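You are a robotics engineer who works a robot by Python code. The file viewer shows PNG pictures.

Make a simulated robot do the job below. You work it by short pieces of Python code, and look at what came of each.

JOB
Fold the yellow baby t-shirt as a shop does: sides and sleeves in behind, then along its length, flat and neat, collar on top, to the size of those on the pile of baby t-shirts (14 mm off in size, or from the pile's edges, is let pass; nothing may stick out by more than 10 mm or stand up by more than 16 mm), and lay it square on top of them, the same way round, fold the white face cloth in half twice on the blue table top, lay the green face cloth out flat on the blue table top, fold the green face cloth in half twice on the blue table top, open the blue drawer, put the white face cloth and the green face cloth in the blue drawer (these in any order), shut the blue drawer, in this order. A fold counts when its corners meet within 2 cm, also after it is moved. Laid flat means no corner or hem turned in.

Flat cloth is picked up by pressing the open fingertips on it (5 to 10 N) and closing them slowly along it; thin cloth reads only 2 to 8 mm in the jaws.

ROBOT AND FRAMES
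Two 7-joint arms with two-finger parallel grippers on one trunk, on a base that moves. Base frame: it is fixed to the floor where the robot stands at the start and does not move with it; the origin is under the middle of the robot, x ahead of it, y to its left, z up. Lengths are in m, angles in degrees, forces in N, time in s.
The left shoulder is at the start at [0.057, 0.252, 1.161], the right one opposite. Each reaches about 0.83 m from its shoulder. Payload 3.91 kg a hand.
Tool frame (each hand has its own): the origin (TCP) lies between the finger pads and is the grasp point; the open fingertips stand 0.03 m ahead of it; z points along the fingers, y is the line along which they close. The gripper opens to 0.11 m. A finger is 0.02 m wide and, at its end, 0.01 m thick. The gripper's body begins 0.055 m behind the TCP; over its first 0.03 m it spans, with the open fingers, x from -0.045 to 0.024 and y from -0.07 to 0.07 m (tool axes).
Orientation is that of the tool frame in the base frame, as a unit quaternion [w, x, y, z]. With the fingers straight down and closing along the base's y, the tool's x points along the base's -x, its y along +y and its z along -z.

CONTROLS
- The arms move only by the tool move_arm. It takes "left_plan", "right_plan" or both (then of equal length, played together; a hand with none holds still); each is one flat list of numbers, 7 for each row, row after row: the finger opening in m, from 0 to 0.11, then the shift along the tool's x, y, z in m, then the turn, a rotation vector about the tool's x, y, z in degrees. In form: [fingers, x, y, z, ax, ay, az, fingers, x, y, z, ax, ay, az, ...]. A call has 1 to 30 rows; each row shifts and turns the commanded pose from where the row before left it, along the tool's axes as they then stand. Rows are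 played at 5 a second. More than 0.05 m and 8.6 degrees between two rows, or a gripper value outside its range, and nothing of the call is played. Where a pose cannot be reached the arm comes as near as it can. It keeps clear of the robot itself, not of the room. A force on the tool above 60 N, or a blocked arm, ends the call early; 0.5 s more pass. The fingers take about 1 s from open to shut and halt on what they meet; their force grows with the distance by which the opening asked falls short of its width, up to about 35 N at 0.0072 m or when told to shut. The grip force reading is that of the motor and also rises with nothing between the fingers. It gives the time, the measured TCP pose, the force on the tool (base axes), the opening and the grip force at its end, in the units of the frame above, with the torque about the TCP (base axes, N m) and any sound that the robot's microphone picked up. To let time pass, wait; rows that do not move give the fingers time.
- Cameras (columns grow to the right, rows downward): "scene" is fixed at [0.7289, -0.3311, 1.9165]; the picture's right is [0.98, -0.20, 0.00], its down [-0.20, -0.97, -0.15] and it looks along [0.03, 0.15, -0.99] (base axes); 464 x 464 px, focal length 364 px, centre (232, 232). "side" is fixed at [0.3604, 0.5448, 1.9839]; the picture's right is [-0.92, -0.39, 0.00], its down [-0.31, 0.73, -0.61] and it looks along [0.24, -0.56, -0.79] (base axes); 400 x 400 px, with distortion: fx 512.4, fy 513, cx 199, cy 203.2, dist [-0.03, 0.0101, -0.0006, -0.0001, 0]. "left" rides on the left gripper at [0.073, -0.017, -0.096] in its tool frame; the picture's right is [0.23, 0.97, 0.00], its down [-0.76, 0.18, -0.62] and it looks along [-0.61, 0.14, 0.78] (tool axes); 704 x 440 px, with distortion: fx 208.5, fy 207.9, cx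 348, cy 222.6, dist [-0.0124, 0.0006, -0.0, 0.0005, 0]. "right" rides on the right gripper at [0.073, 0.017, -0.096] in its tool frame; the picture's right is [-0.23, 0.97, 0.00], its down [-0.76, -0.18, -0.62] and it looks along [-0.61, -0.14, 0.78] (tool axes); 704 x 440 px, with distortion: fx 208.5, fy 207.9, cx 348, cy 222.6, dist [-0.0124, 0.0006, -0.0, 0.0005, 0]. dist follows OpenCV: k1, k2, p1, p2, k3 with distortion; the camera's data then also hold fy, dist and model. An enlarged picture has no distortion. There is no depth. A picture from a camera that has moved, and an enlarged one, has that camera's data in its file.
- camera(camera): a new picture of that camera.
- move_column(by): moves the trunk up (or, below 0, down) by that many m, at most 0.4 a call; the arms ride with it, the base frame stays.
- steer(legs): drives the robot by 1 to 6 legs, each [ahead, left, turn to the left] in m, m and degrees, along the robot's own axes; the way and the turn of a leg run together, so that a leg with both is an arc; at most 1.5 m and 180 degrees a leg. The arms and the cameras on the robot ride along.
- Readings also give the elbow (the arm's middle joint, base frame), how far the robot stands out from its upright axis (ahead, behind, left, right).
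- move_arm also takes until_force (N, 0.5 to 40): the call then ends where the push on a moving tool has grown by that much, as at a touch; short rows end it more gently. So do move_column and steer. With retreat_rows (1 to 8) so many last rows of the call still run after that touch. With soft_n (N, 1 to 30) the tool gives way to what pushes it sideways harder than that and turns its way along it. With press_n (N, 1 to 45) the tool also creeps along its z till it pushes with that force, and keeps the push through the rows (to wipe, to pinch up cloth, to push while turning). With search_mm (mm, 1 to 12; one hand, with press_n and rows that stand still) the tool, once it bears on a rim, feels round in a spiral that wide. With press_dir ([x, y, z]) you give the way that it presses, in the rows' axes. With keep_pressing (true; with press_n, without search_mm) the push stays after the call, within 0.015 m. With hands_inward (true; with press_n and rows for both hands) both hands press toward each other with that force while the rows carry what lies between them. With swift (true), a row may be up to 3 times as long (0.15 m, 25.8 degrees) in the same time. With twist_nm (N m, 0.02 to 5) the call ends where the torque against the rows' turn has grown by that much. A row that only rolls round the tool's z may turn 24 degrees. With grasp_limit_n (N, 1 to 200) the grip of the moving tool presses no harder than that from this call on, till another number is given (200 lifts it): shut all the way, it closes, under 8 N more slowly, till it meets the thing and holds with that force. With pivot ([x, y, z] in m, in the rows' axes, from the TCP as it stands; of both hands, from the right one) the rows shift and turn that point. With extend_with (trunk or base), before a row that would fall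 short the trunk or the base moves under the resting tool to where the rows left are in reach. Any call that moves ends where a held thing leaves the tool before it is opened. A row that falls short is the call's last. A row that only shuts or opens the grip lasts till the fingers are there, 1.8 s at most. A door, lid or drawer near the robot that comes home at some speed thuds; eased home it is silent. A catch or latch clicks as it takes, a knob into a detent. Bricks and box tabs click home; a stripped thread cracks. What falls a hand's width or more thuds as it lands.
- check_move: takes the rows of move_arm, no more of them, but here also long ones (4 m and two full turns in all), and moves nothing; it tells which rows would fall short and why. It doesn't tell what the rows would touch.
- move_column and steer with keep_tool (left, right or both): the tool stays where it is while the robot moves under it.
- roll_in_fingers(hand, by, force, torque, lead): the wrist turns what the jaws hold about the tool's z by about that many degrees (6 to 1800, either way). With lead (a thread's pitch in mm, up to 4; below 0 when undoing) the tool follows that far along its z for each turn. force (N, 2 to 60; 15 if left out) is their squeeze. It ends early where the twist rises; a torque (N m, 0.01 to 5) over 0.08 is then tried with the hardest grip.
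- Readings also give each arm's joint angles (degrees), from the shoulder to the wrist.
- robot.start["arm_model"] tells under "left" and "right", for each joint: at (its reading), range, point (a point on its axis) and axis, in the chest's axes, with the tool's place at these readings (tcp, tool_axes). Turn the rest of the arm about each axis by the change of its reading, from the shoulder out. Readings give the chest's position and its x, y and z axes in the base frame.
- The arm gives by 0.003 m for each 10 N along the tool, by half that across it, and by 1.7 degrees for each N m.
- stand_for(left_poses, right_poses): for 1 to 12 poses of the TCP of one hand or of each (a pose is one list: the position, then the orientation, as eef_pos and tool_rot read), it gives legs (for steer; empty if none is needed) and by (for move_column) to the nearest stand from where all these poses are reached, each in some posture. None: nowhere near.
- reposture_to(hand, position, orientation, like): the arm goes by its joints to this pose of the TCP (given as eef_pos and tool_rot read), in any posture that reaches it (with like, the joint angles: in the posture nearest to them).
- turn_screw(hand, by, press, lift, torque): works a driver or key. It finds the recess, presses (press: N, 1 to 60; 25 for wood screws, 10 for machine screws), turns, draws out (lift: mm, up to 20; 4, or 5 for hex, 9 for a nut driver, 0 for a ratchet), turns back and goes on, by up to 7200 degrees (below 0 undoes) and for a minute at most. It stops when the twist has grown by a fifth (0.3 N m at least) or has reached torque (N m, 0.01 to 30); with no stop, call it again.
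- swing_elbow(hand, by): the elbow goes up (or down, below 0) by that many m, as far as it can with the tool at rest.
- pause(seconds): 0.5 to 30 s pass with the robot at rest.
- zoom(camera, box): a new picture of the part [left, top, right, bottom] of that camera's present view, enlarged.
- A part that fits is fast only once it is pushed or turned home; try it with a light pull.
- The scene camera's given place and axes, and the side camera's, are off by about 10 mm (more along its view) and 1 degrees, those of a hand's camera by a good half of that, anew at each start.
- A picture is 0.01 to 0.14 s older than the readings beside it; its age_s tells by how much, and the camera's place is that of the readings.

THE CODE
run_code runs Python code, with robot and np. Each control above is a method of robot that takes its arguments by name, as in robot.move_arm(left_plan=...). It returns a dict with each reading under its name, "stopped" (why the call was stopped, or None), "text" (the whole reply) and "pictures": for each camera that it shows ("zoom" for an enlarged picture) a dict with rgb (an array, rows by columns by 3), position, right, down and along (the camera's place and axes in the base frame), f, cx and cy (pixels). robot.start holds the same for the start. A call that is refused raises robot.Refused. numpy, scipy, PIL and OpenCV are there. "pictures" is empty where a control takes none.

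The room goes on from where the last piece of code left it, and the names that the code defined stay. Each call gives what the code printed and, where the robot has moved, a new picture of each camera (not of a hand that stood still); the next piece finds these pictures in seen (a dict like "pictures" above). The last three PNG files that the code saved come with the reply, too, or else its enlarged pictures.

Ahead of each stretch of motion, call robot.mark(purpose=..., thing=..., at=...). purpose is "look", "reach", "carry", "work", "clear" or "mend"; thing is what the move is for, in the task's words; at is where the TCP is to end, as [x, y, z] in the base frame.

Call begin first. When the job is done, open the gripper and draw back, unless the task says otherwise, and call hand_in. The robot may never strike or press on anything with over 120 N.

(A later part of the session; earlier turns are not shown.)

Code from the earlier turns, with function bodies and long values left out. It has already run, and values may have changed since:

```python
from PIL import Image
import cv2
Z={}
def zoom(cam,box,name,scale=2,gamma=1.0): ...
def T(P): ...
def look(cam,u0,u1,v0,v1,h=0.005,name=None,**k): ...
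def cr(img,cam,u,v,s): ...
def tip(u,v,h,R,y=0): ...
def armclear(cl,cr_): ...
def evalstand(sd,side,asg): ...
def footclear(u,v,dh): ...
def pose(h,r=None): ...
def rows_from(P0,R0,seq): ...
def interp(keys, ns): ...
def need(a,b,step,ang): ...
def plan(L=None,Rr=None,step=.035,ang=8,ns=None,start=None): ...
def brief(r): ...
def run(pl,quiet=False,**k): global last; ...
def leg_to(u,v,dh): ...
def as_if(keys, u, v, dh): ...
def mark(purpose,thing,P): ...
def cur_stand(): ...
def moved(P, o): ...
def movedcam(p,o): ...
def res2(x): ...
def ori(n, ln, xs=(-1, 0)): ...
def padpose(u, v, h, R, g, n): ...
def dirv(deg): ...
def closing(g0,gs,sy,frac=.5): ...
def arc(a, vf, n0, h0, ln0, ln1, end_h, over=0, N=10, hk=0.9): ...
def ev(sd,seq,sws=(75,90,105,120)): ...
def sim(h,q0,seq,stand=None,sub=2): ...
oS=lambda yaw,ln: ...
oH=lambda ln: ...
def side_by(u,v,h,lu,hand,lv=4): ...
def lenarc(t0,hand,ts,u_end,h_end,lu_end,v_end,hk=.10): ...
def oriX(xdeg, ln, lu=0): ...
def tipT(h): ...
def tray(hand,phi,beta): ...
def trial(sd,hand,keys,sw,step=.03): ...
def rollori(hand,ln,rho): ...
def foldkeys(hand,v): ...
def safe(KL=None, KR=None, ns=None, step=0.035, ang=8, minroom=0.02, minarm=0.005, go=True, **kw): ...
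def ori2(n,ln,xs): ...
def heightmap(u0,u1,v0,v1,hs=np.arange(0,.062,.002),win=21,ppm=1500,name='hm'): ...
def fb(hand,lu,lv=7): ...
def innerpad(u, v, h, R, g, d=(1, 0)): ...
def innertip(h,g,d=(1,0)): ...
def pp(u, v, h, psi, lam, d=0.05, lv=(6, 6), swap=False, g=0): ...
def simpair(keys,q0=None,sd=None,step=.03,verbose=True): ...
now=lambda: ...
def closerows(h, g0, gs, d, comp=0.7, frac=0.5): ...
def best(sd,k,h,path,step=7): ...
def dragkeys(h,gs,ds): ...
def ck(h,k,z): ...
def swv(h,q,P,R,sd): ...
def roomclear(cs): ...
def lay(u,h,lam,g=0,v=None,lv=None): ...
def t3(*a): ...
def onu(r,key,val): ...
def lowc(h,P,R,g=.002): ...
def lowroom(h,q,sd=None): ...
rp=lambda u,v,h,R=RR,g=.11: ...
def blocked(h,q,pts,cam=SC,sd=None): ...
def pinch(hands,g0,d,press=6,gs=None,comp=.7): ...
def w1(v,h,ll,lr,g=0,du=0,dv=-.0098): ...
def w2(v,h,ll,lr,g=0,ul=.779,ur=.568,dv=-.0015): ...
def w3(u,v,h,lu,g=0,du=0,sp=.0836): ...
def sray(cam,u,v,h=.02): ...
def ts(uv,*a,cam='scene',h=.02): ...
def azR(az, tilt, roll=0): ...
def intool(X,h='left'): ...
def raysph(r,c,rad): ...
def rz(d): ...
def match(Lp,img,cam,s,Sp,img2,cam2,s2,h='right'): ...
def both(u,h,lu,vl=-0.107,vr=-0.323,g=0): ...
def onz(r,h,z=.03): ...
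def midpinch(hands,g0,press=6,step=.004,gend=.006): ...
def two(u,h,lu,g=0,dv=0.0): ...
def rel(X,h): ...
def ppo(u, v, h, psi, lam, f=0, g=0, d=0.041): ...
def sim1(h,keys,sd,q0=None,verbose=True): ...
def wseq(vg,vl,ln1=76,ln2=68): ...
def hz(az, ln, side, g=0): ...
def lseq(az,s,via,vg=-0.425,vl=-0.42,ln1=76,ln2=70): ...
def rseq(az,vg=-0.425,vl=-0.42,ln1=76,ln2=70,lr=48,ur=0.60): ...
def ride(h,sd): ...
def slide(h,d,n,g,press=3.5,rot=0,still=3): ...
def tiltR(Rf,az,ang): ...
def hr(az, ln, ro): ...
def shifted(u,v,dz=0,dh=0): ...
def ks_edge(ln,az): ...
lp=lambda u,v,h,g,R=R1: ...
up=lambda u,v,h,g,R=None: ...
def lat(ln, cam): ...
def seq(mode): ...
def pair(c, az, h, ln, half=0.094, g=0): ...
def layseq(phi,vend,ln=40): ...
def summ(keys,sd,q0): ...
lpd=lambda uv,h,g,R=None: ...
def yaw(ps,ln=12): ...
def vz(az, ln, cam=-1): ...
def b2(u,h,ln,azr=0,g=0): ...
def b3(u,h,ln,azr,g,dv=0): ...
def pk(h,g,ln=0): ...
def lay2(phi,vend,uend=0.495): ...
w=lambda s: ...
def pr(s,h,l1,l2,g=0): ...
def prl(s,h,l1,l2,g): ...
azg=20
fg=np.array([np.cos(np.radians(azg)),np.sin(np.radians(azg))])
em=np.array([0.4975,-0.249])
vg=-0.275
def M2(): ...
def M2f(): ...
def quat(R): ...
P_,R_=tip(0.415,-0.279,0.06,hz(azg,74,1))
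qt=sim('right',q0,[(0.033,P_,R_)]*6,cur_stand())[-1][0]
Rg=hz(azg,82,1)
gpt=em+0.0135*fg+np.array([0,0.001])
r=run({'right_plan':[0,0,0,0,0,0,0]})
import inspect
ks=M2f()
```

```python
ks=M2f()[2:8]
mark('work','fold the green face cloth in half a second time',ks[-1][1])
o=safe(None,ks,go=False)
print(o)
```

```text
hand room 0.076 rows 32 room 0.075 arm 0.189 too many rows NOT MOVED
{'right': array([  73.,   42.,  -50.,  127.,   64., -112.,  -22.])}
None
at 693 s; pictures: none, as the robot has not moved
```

```python
ks=M2f()[2:8]
r=safe(None,ks[:3]); brief(r)
if r['right_opening']>0.0035:
    r=safe(None,ks[3:]); brief(r)
zoom('side',[120,60,330,270],'s1',2);
zoom('scene',[100,130,300,330],'s0',2);
```

```text
hand room 0.076 rows 10 room 0.075 arm 0.189 every row is in reach OK
left tip [0.4894 0.0347 0.1405] z [ 0.41 -0.15 -0.9 ] x [ 0.34  0.94 -0.  ] open 0.0305 grip 0.0 F [-1.3 -1.   0.1] 
    q [90.6, 40.9, -95.8, 126.0, 47.9, -74.9, -18.7] elb [0.353 0.37  0.378]
right tip [ 0.5849 -0.245   0.2547] z [ 0.79  0.21 -0.58] x [0.11 0.88 0.46] open 0.0062 grip 6.5 F [ 0.3  0.  -0.1] 
    q [104.0, 53.0, -102.1, 128.8, 26.8, -61.5, -154.0] elb [ 0.311 -0.578  0.438]
t 695.7 stopped None stand [ 0.062 -0.08 ] -0.2 chest [ 0.071 -0.076  0.452] [-0.482, 0.032]
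["right joints allow a turn about the tool's z of: [360.0, -50.0]", 'stops so far: 3']
left tip [0.4894 0.0347 0.1405] z [ 0.41 -0.15 -0.9 ] x [ 0.34  0.94 -0.  ] open 0.0305 grip 0.0 F [-1.3 -1.   0.1] 
    q [90.6, 40.9, -95.8, 126.0, 47.9, -74.9, -18.7] elb [0.353 0.37  0.378]
right tip [ 0.5849 -0.245   0.2547] z [ 0.79  0.21 -0.58] x [0.11 0.88 0.46] open 0.0062 grip 6.5 F [ 0.3  0.  -0.1] 
    q [104.0, 53.0, -102.1, 128.8, 26.8, -61.5, -154.0] elb [ 0.311 -0.578  0.438]
t 695.7 stopped None stand [ 0.062 -0.08 ] -0.2 chest [ 0.071 -0.076  0.452] [-0.482, 0.032]
["right joints allow a turn about the tool's z of: [360.0, -50.0]", 'stops so far: 3']
hand room 0.268 rows 22 room 0.187 arm 0.204 every row is in reach OK
left tip [0.4893 0.0345 0.1408] z [ 0.41 -0.15 -0.9 ] x [ 0.34  0.94 -0.  ] open 0.0305 grip 0.0 F [-1.2 -1.4  0. ] 
    q [90.5, 40.9, -95.8, 125.9, 47.8, -74.7, -18.7] elb [0.353 0.37  0.378]
right tip [ 0.4853 -0.2757  0.2495] z [ 0.28  0.01 -0.96] x [ 0.   -1.   -0.01] open 0.0062 grip 6.9 F [0.6 0.1 0.2] 
    q [88.2, 48.5, -68.5, 127.0, 71.0, -98.7, -17.3] elb [ 0.323 -0.56   0.39 ]
t 700.7 stopped None stand [ 0.062 -0.08 ] -0.2 chest [ 0.07  -0.077  0.453] [-0.482, 0.032]
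["right joints allow a turn about the tool's z of: [190.0, -160.0]", 'stops so far: 3']
left tip [0.4893 0.0345 0.1408] z [ 0.41 -0.15 -0.9 ] x [ 0.34  0.94 -0.  ] open 0.0305 grip 0.0 F [-1.2 -1.4  0. ] 
    q [90.5, 40.9, -95.8, 125.9, 47.8, -74.7, -18.7] elb [0.353 0.37  0.378]
right tip [ 0.4853 -0.2757  0.2495] z [ 0.28  0.01 -0.96] x [ 0.   -1.   -0.01] open 0.0062 grip 6.9 F [0.6 0.1 0.2] 
    q [88.2, 48.5, -68.5, 127.0, 71.0, -98.7, -17.3] elb [ 0.323 -0.56   0.39 ]
t 700.7 stopped None stand [ 0.062 -0.08 ] -0.2 chest [ 0.07  -0.077  0.453] [-0.482, 0.032]
["right joints allow a turn about the tool's z of: [190.0, -160.0]", 'stops so far: 3']
at 701 s; pictures: scene, right, side, s1.png, s0.png
```

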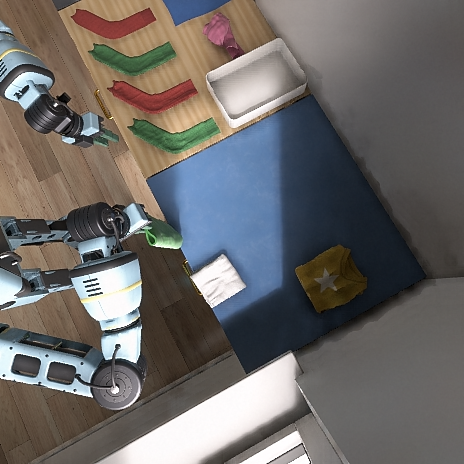

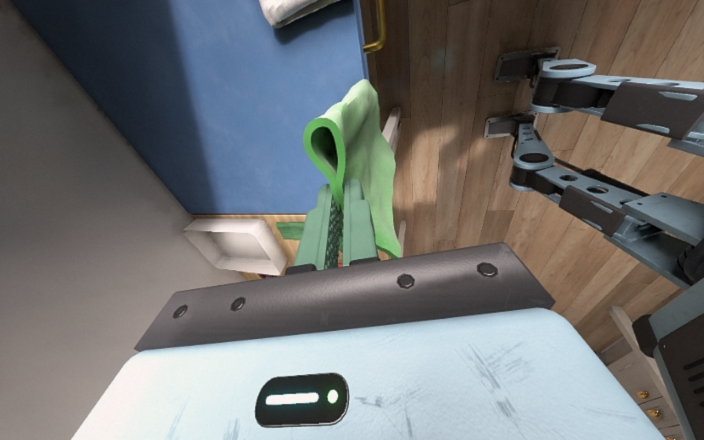

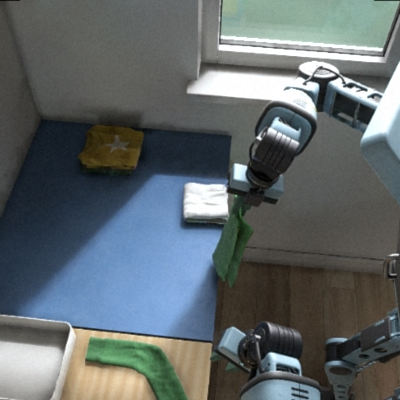

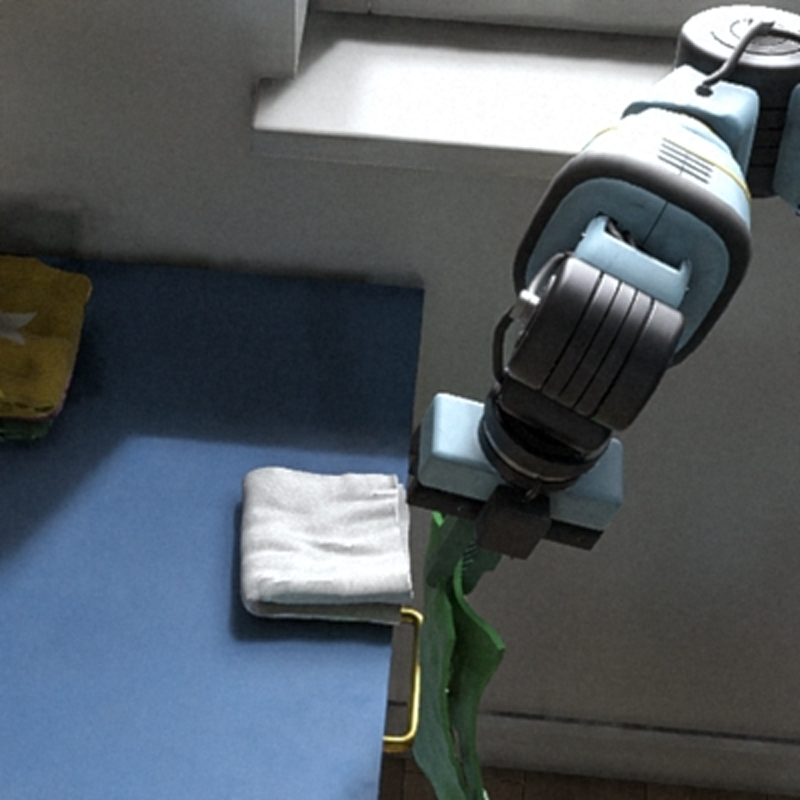

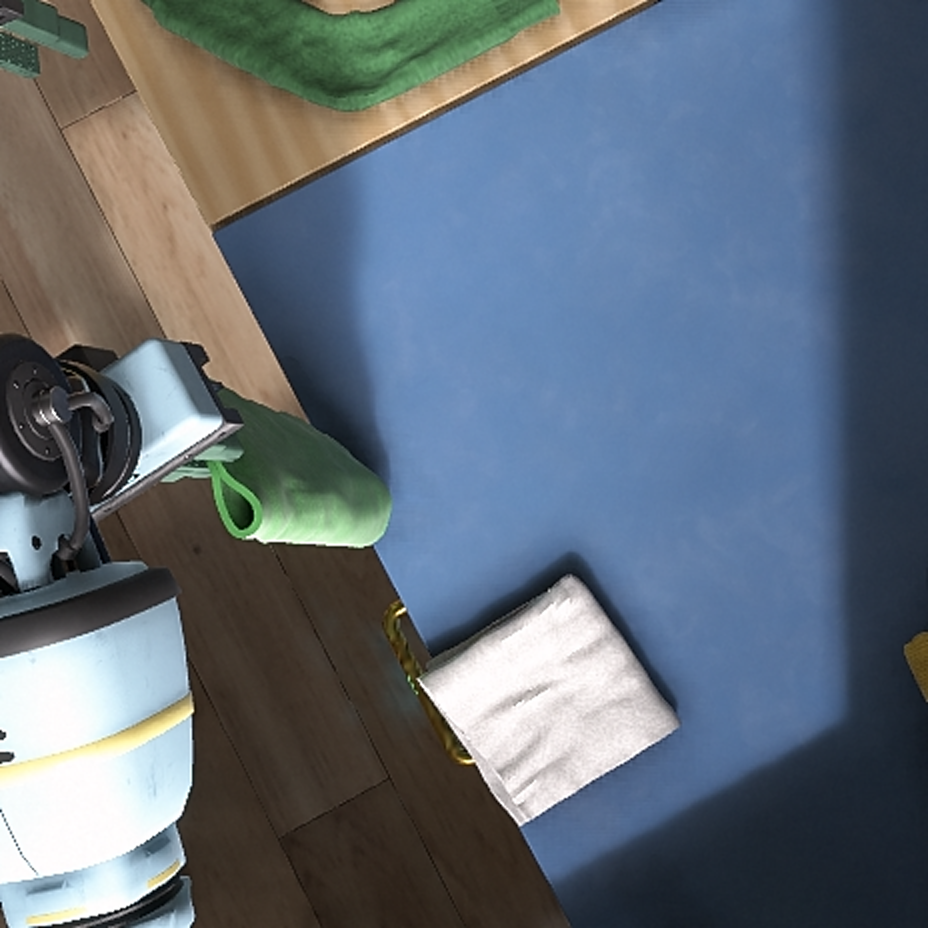

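```python
zoom('side',[180,170,300,300],'s1',2,0.7);
zoom('right',[270,50,450,270],'s2',2);
z=robot.camera(camera='left')['pictures']['left']; Z['l']=z; Image.fromarray(cv2.resize(z['rgb'],None,fx=1.5,fy=1.5)).save('l.png')
```

```text
at 705 s; pictures: s1.png, s2.png, l.png
```

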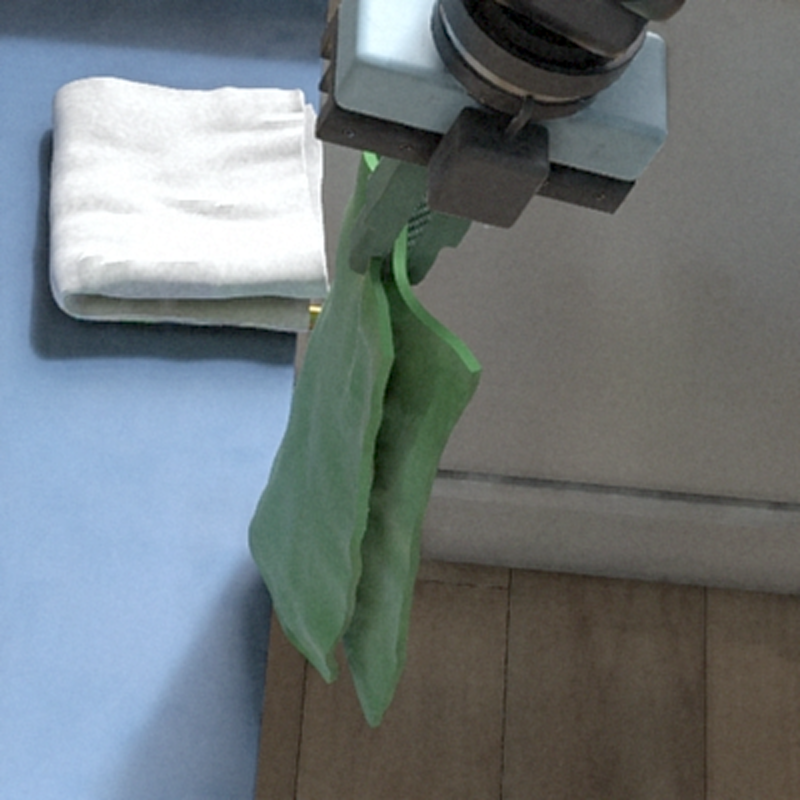

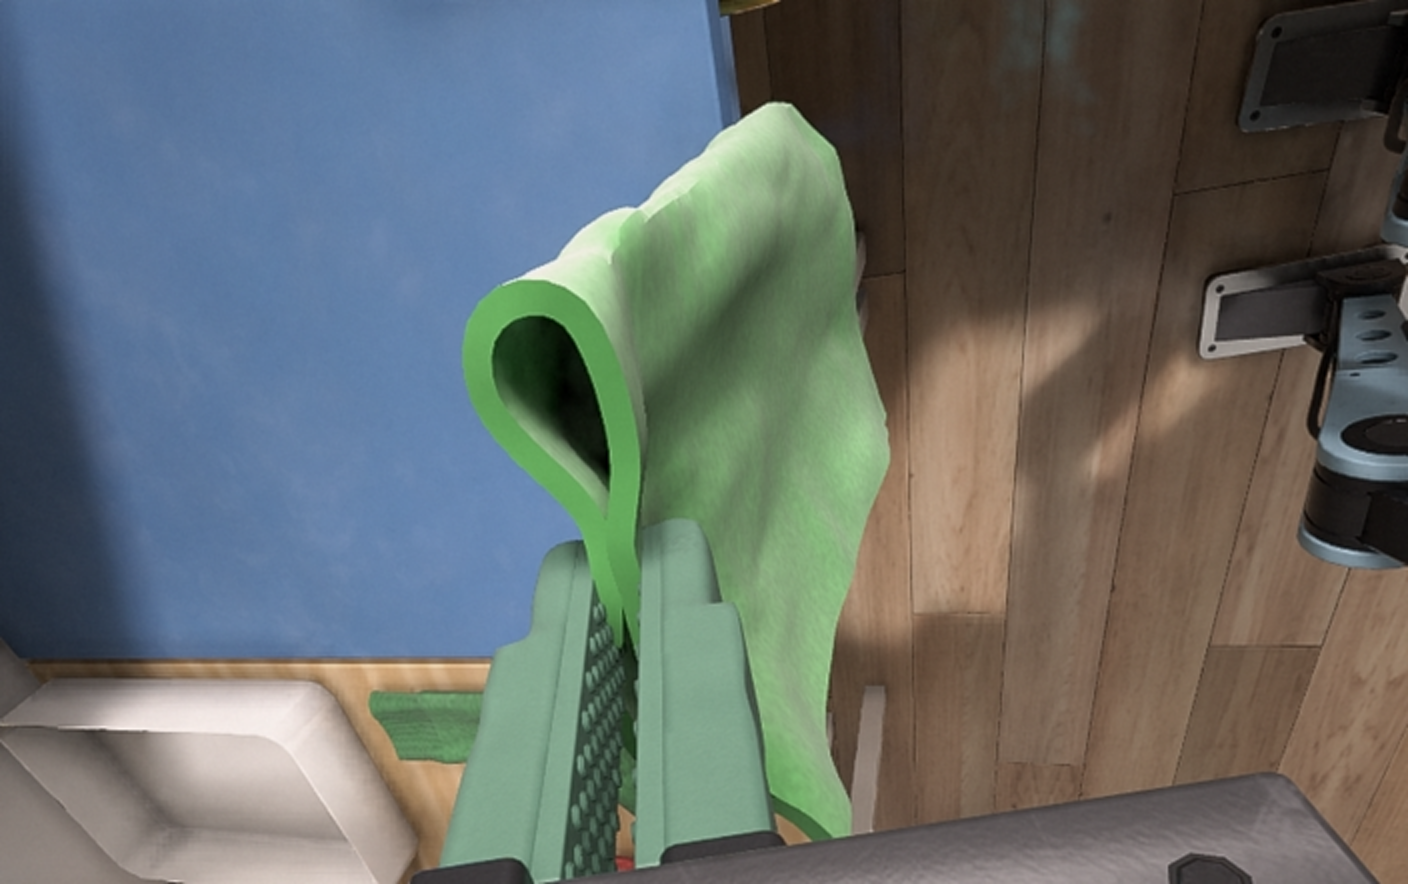

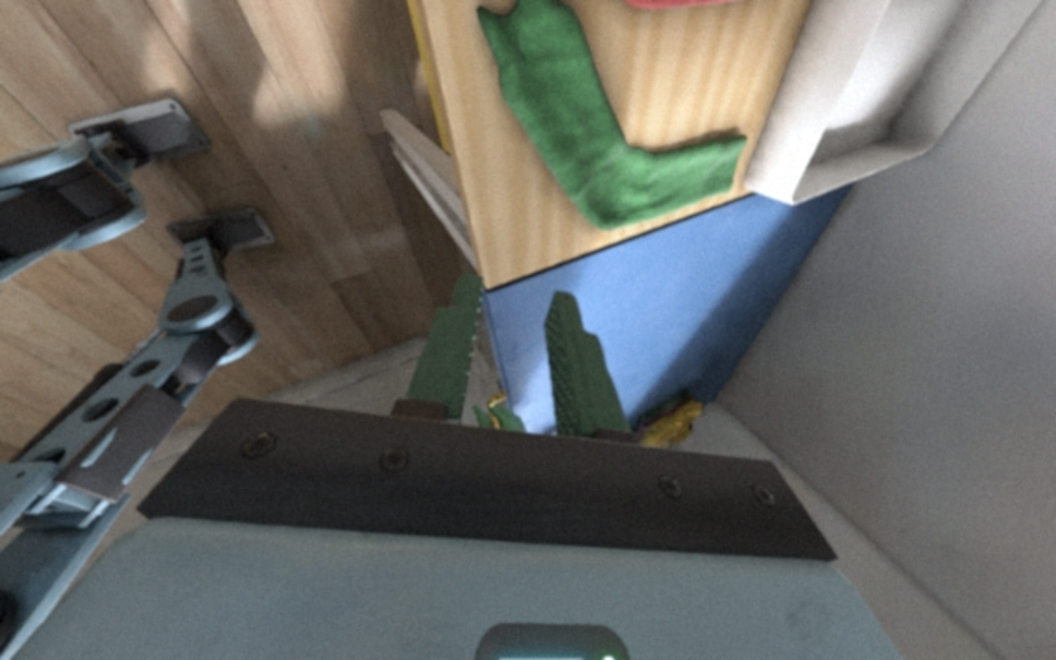

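```python
ks=[(0,*tip(0.460,vg,0.243,hz(0,16,-1))),(0,*tip(0.462,vg,0.205,hz(0,17,-1))),(0,*tip(0.482,vg,0.175,hz(0,18,-1))),(0,*tip(0.53,vg,0.14,hz(0,20,-1))),(0,*tip(0.60,vg,0.113,hz(0,20,-1))),(0,*tip(0.665,vg,0.100,hz(0,23,-1)))]
mark('work','fold the green face cloth in half a second time',ks[-1][1])
r=safe(None,ks,step=0.02)
zoom('side',[150,170,290,310],'s1',2,0.7);
zoom('right',[250,30,520,290],'s2',1.5);
look('scene',0.45,0.75,-0.42,-0.12,name='top');
```

```text
hand room 0.153 rows 17 room 0.157 arm 0.233 every row is in reach OK
left tip [0.4896 0.0346 0.1406] z [ 0.41 -0.15 -0.9 ] x [ 0.34  0.94 -0.  ] open 0.0305 grip 0.1 F [-1.1 -0.7 -0.1] 
    q [90.5, 40.9, -95.9, 125.9, 47.8, -74.8, -18.7] elb [0.353 0.37  0.378]
right tip [ 0.6661 -0.2745  0.0994] z [ 0.39 -0.   -0.92] x [ 0.   -1.    0.01] open 0.0062 grip 7.6 F [0.1 0.1 0.4] 
    q [79.5, 33.0, -76.5, 84.0, 51.3, -72.5, -38.2] elb [ 0.358 -0.486  0.329]
t 708.5 stopped None stand [ 0.062 -0.08 ] -0.2 chest [ 0.07  -0.076  0.453] [-0.482, 0.032]
["right joints allow a turn about the tool's z of: [260.0, -140.0]", 'stops so far: 3']
at 709 s; pictures: scene, right, side, s1.png, s2.png, top.png
```

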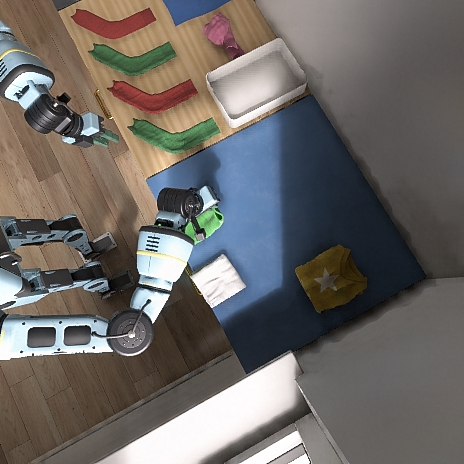

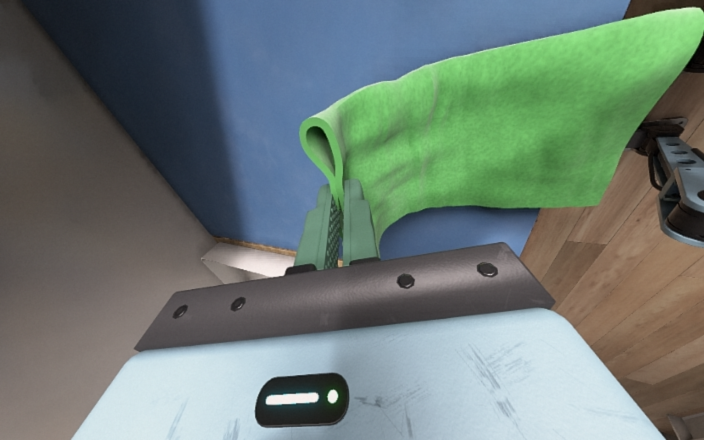

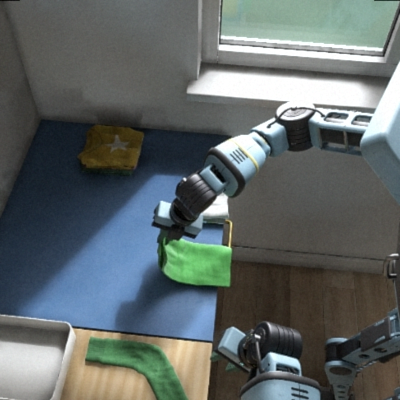

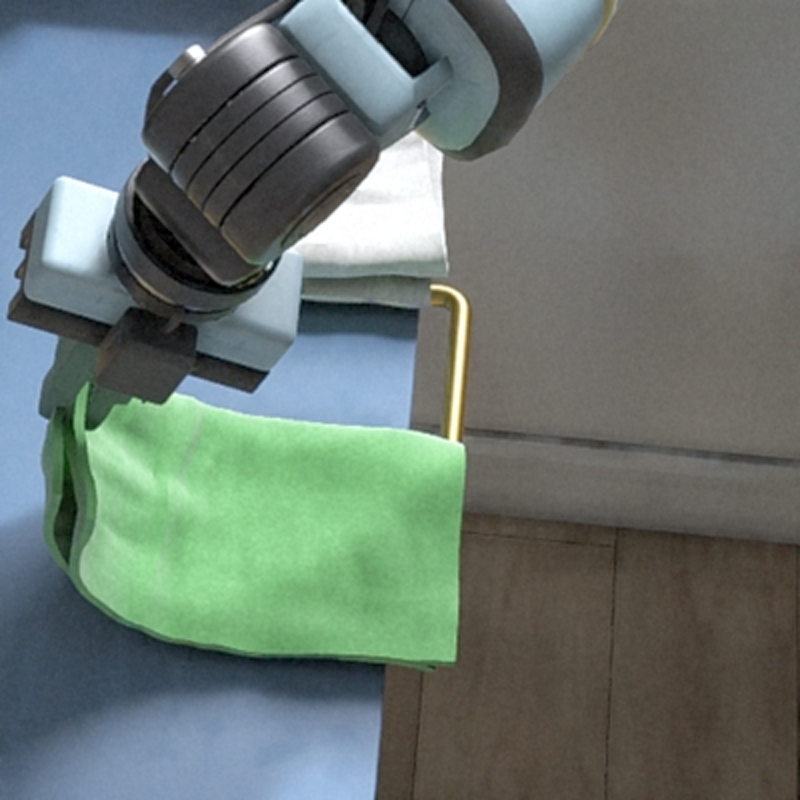

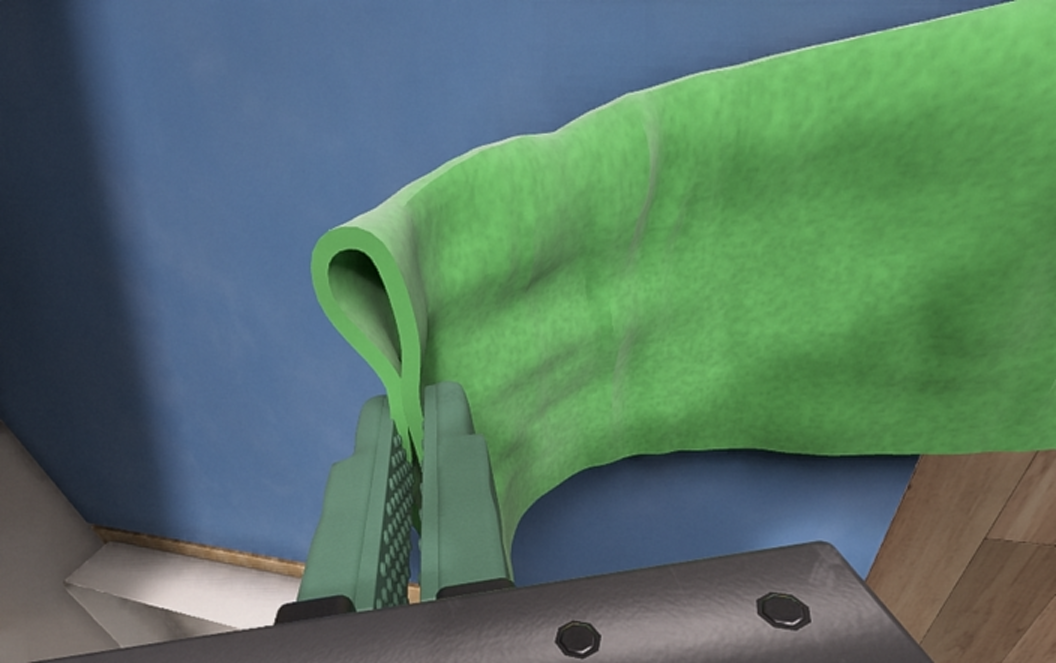

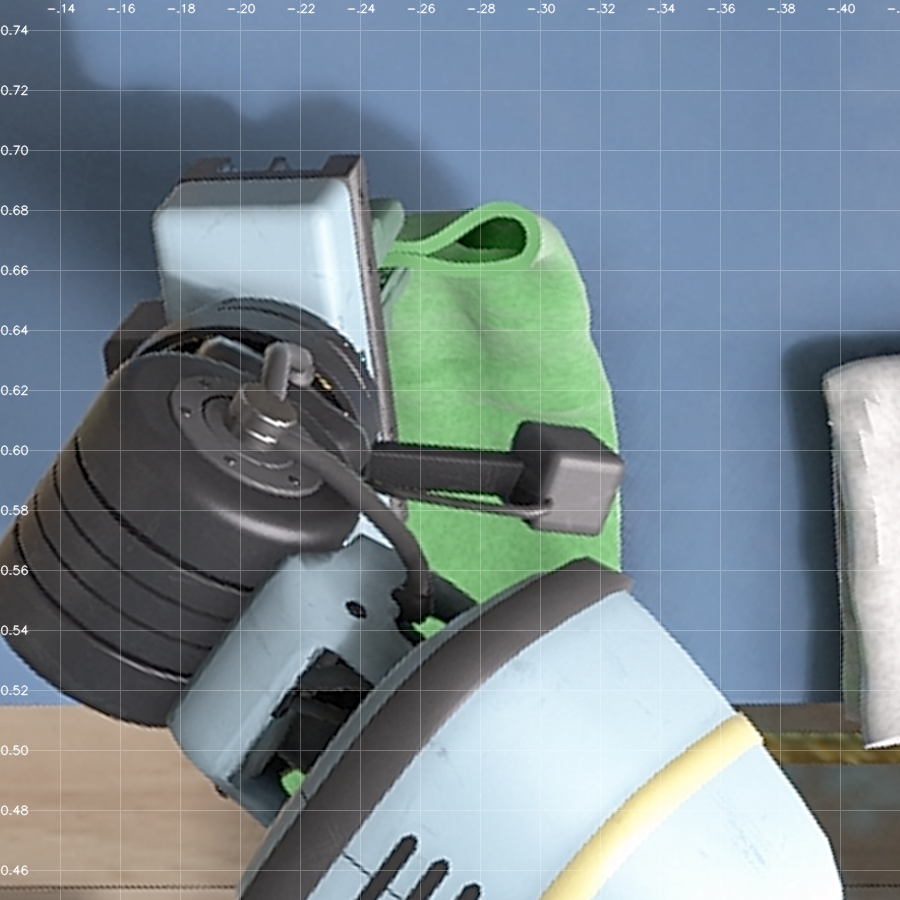

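```python
Z['r']=seen['right']
print('left corner',t3(('s1','side',456,662,2),('r','right',597,206,1)))
print('tube end',t3(('s1','side',466,447,2),('r','right',701,14,1)))
zoom('side',[205,265,245,305],'s3',2,0.7);
zoom('right',[520,150,640,250],'s4',1.5);
```

```text
left corner (array([ 0.4856, -0.2084,  0.0078]), array([0.0008, 0.0008]))
tube end (array([ 0.4875, -0.3266,  0.0022]), array([0.0005, 0.0005]))
at 709 s; pictures: s3.png, s4.png
```

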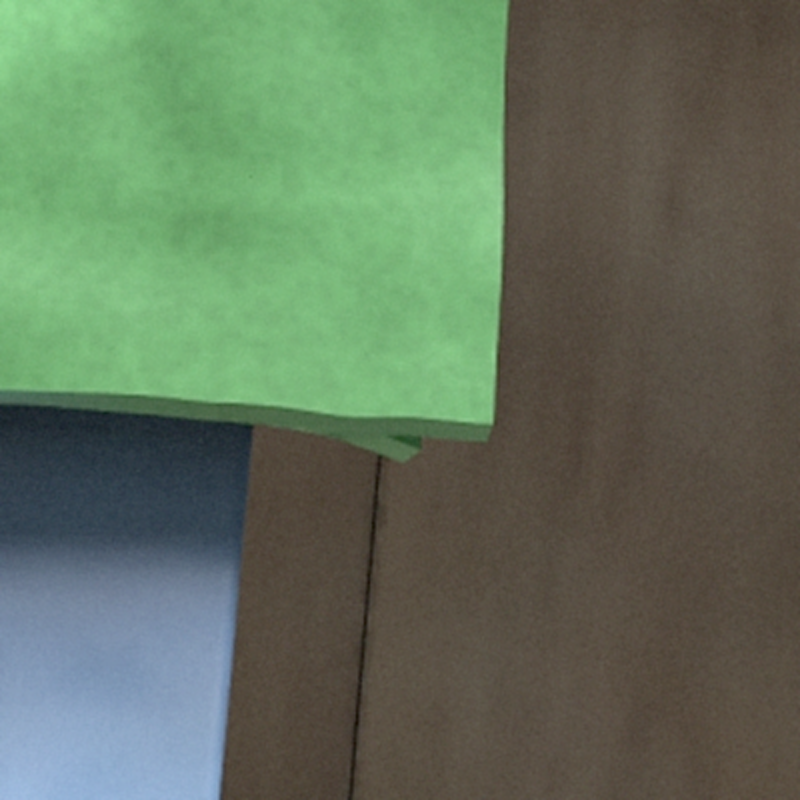

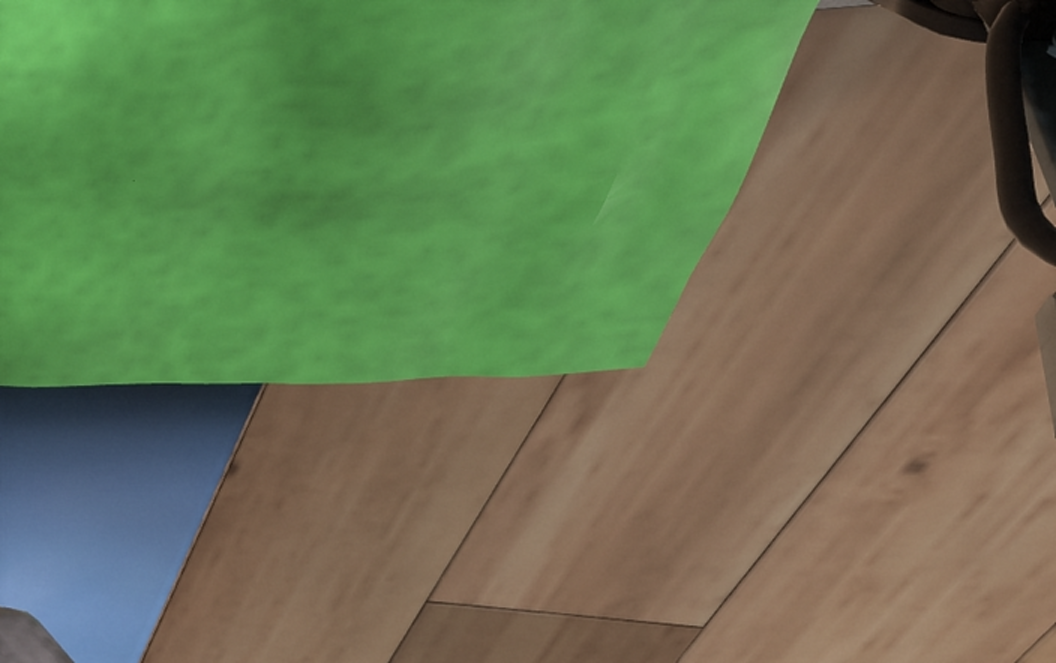

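```python
ks=[(0,*tip(0.694,vg,0.098,hz(0,24,-1))),(0,*tip(0.690,vg,0.100,hz(0,26,-1))),(0,*tip(0.647,vg,0.106,hz(0,36,-1))),(0,*tip(0.597,vg,0.096,hz(0,50,-1))),(0,*tip(0.560,vg,0.064,hz(0,63,-1))),(0,*tip(0.543,vg,0.036,hz(0,72,-1)))]
mark('work','fold the green face cloth in half a second time',ks[-1][1])
r=safe(None,ks,step=0.02,minroom=0.004)
zoom('side',[160,225,240,305],'s1',2,0.7);
zoom('right',[250,30,520,290],'s2',1.5);
look('scene',0.47,0.69,-0.38,-0.16,name='top');
```

```text
hand room 0.067 rows 14 room 0.070 arm 0.228 every row is in reach OK
left tip [0.4895 0.0346 0.1409] z [ 0.41 -0.15 -0.9 ] x [ 0.34  0.94 -0.  ] open 0.0305 grip 0.0 F [-0.5 -0.9  0.2] 
    q [90.5, 40.9, -95.9, 125.9, 47.8, -74.7, -18.8] elb [0.353 0.37  0.379]
right tip [ 0.5426 -0.2753  0.0358] z [ 0.95  0.   -0.31] x [ 0. -1. -0.] open 0.0062 grip 7.3 F [ 0.3 -0.1  0.2] 
    q [47.6, 43.8, -86.9, 107.7, -40.6, -67.8, 15.0] elb [ 0.23  -0.537  0.23 ]
t 712.3 stopped None stand [ 0.062 -0.08 ] -0.2 chest [ 0.07  -0.076  0.453] [-0.482, 0.032]
["right joints allow a turn about the tool's z of: [250.0, -220.0]", 'stops so far: 3']
at 712 s; pictures: scene, right, side, s1.png, s2.png, top.png
```

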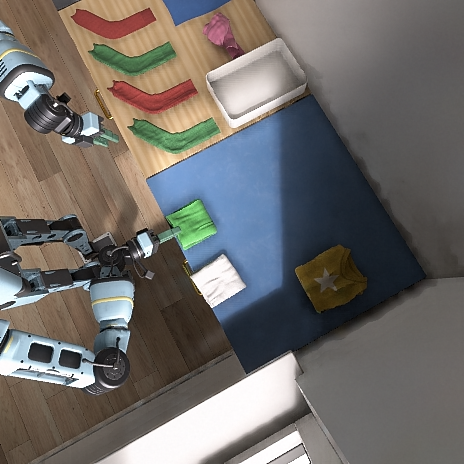

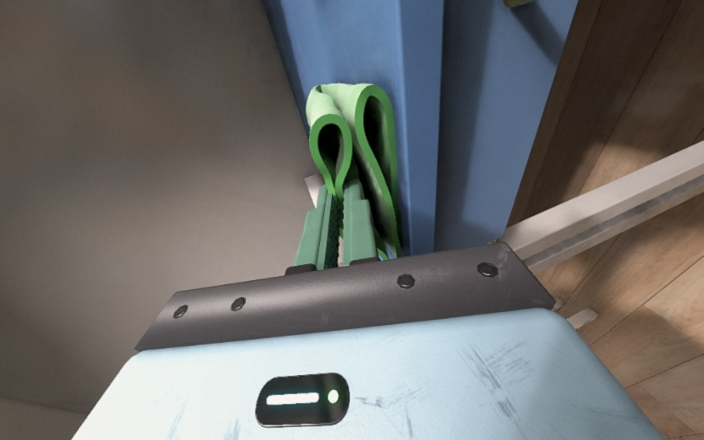

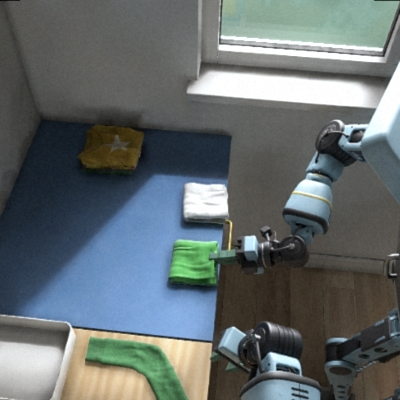

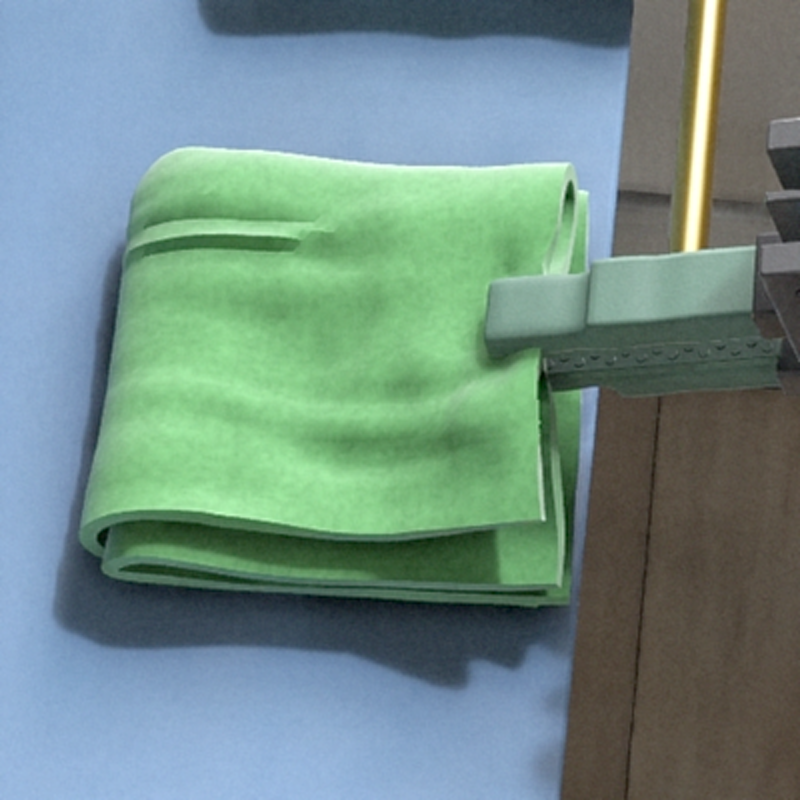

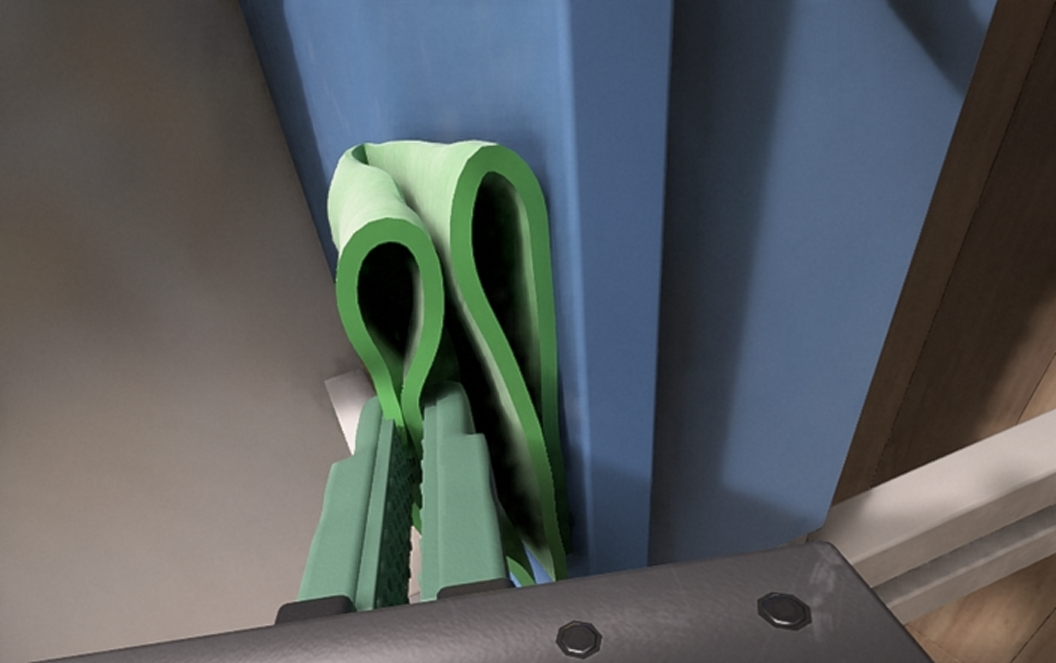

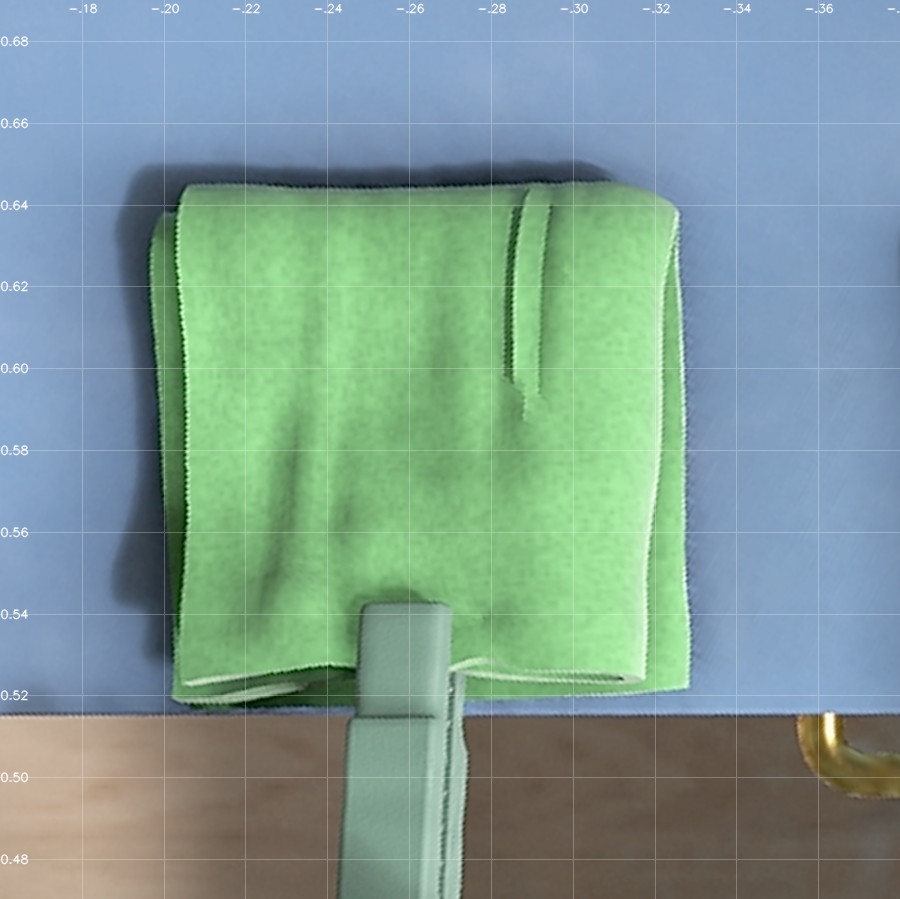

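```python
print('D',ts((0.5228,-0.2055),('s1','side',543,519,2),h=0.005))
print('C',ts((0.5192,-0.202),('s1','side',560,584,2),h=0.005))
print('B',ts((0.5172,-0.208),('s1','side',569,601,2),h=0.005))
print('A',T(onu(cr('s1','side',540,606,2),'h',0.003)).round(4))
print('tube top',ts((0.524,-0.3168),('s1','side',572,166,2),h=0.005))
print('tube low',ts((0.5215,-0.3285),('s1','side',588,192,2),h=0.005))
zoom('side',[200,268,228,296],'s3',2,0.7);
look('scene',0.50,0.56,-0.24,-0.18,name='top2');
```

```text
D (array([ 0.5257, -0.2146,  0.0382]), array([0.0007, 0.0007]))
C (array([ 0.5205, -0.2062,  0.0201]), array([0.0003, 0.0003]))
B (array([ 0.5178, -0.2085,  0.0069]), array([0.0005, 0.0005]))
A [ 0.4431 -0.3513 -0.7778]
tube top (array([ 0.527 , -0.3222,  0.0362]), array([0.001, 0.001]))
tube low (array([ 0.5228, -0.3296,  0.0121]), array([0.0008, 0.0008]))
at 712 s; pictures: s3.png, top2.png
```

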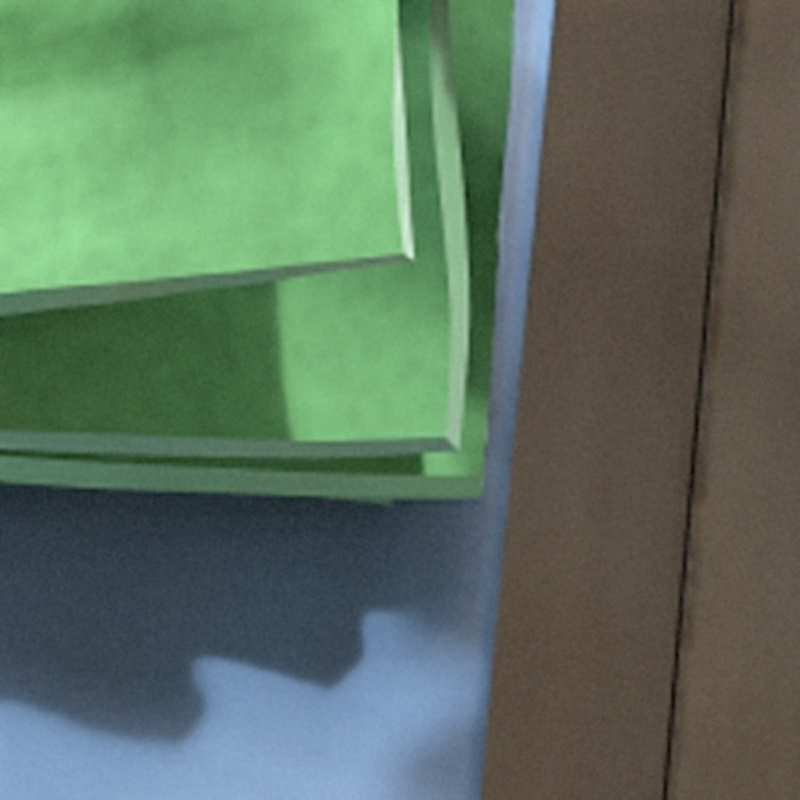

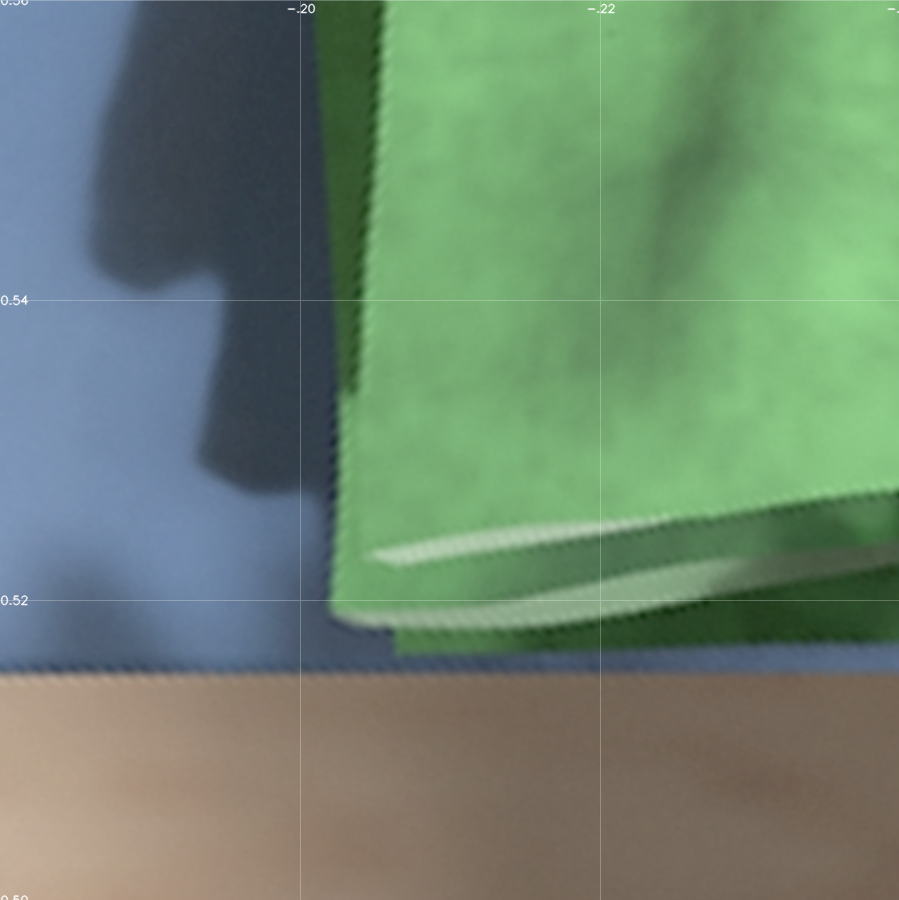

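```python
R_=hz(0,72,-1)
ks=[(0,*tip(0.5405,vg,0.027,R_))]
mark('work','fold the green face cloth in half a second time',ks[-1][1])
r=safe(None,ks,ns=[2],minroom=0.004)
ks=[(0.026,*lp(0.5395,vg,0.0238,0.026,R_)),(0.026,*lp(0.5395,vg,0.0238,0.026,R_)),(0.026,*lp(0.517,vg,0.0255,0.026,R_)),(0.03,*lp(0.475,vg,0.032,0.03,R_))]
mark('clear','green face cloth',ks[-1][1])
r=safe(None,ks,ns=[3,1,3,2],minroom=0.004)
zoom('side',[160,225,240,305],'s1',2,0.7);
zoom('right',[250,30,520,290],'s2',1.5);
look('scene',0.47,0.69,-0.38,-0.16,name='top');
```

```text
hand room 0.067 rows 2 room 0.067 arm 0.266 every row is in reach OK
left tip [0.4894 0.0346 0.1406] z [ 0.41 -0.15 -0.9 ] x [ 0.34  0.94 -0.  ] open 0.0305 grip 0.2 F [-0.8 -1.   0.1] 
    q [90.5, 40.9, -95.9, 125.9, 47.8, -74.7, -18.8] elb [0.353 0.37  0.379]
right tip [ 0.5404 -0.2747  0.0271] z [ 0.95  0.   -0.31] x [ 0. -1. -0.] open 0.0062 grip 6.4 F [ 0.5 -0.   0.5] 
    q [46.8, 43.2, -87.1, 106.4, -41.7, -67.6, 15.8] elb [ 0.229 -0.535  0.226]
t 713.2 stopped None stand [ 0.062 -0.08 ] -0.2 chest [ 0.07  -0.076  0.453] [-0.482, 0.032]
["right joints allow a turn about the tool's z of: [240.0, -220.0]", 'stops so far: 3']
Traceback (most recent call last):
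  File "code309", line 6, in <module>
    mark('clear','green face cloth',ks[-1][1])
    ~~~~^^^^^^^^^^^^^^^^^^^^^^^^^^^^^^^^^^^^^^
  File "code17", line 2, in mark
    def mark(purpose,thing,P): robot.mark(purpose=purpose,thing=thing,at=[float(a) for a in P])
                                                                                            ^
TypeError: 'float' object is not iterable
at 713 s; pictures: scene, right, side
```

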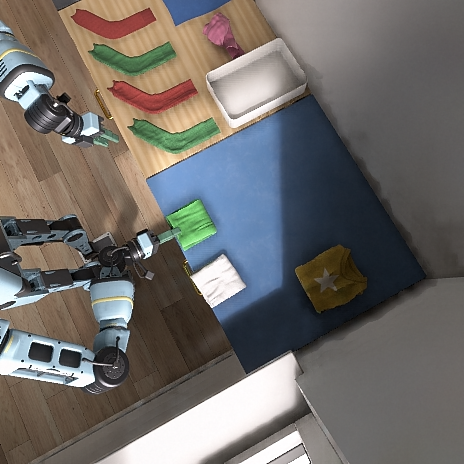

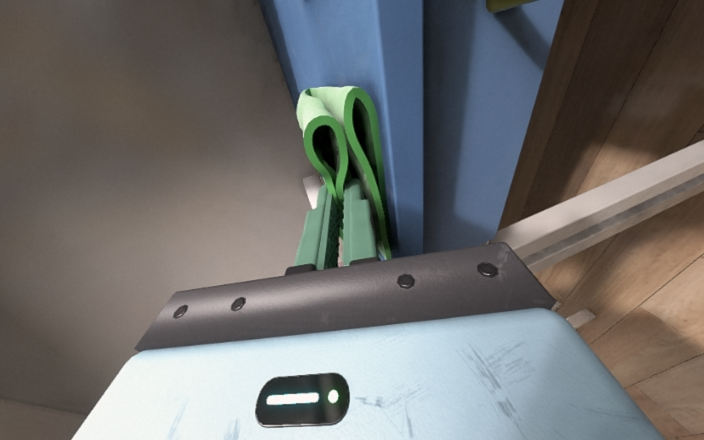

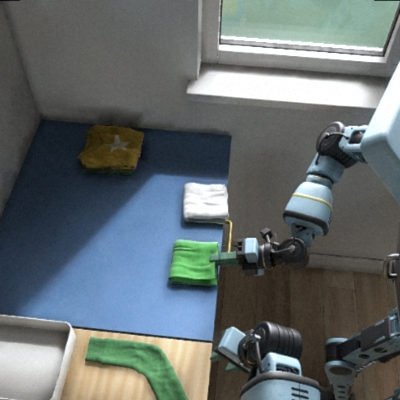

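```python
k=lp(0.5395,vg,0.0238,0.026,R_); print(k[0],T(k[1]),T(k[1]+0.03*k[2][:,2]))
print(tipT('right'))
```

```text
0.026 [ 0.515  -0.275   0.0454] [ 0.5435 -0.275   0.0362]
[ 0.5404 -0.2747  0.0271]
at 713 s; pictures: none, as the robot has not moved
```

```python
ks=[lp(0.5395,vg,0.0240,0.026,R_),lp(0.5395,vg,0.0240,0.026,R_),lp(0.517,vg,0.0255,0.026,R_),lp(0.475,vg,0.032,0.03,R_)]
mark('clear','green face cloth',ks[-1][1])
r=safe(None,ks,ns=[3,1,3,2],minroom=0.004)
zoom('side',[160,225,240,305],'s1',2,0.7);
zoom('right',[250,30,520,290],'s2',1.5);
look('scene',0.47,0.69,-0.38,-0.16,name='top');
```

```text
hand room 0.067 rows 9 room 0.068 arm 0.265 every row is in reach OK
left tip [0.4896 0.0348 0.1402] z [ 0.41 -0.15 -0.9 ] x [ 0.34  0.94 -0.  ] open 0.0305 grip 0.1 F [-1.1 -0.7  0.6] 
    q [90.4, 40.9, -95.9, 125.9, 47.8, -74.7, -18.8] elb [0.353 0.37  0.378]
right tip [ 0.4805 -0.2748  0.0465] z [ 0.95  0.   -0.31] x [ 0. -1.  0.] open 0.0302 grip 0.2 F [ 0.4 -0.1  0. ] 
    q [43.3, 47.4, -89.9, 117.5, -45.1, -75.4, 13.6] elb [ 0.207 -0.553  0.231]
t 715.5 stopped None stand [ 0.062 -0.08 ] -0.2 chest [ 0.07  -0.076  0.453] [-0.482, 0.032]
["right joints allow a turn about the tool's z of: [240.0, -220.0]", 'stops so far: 3']
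at 716 s; pictures: scene, right, side, s1.png, s2.png, top.png
```

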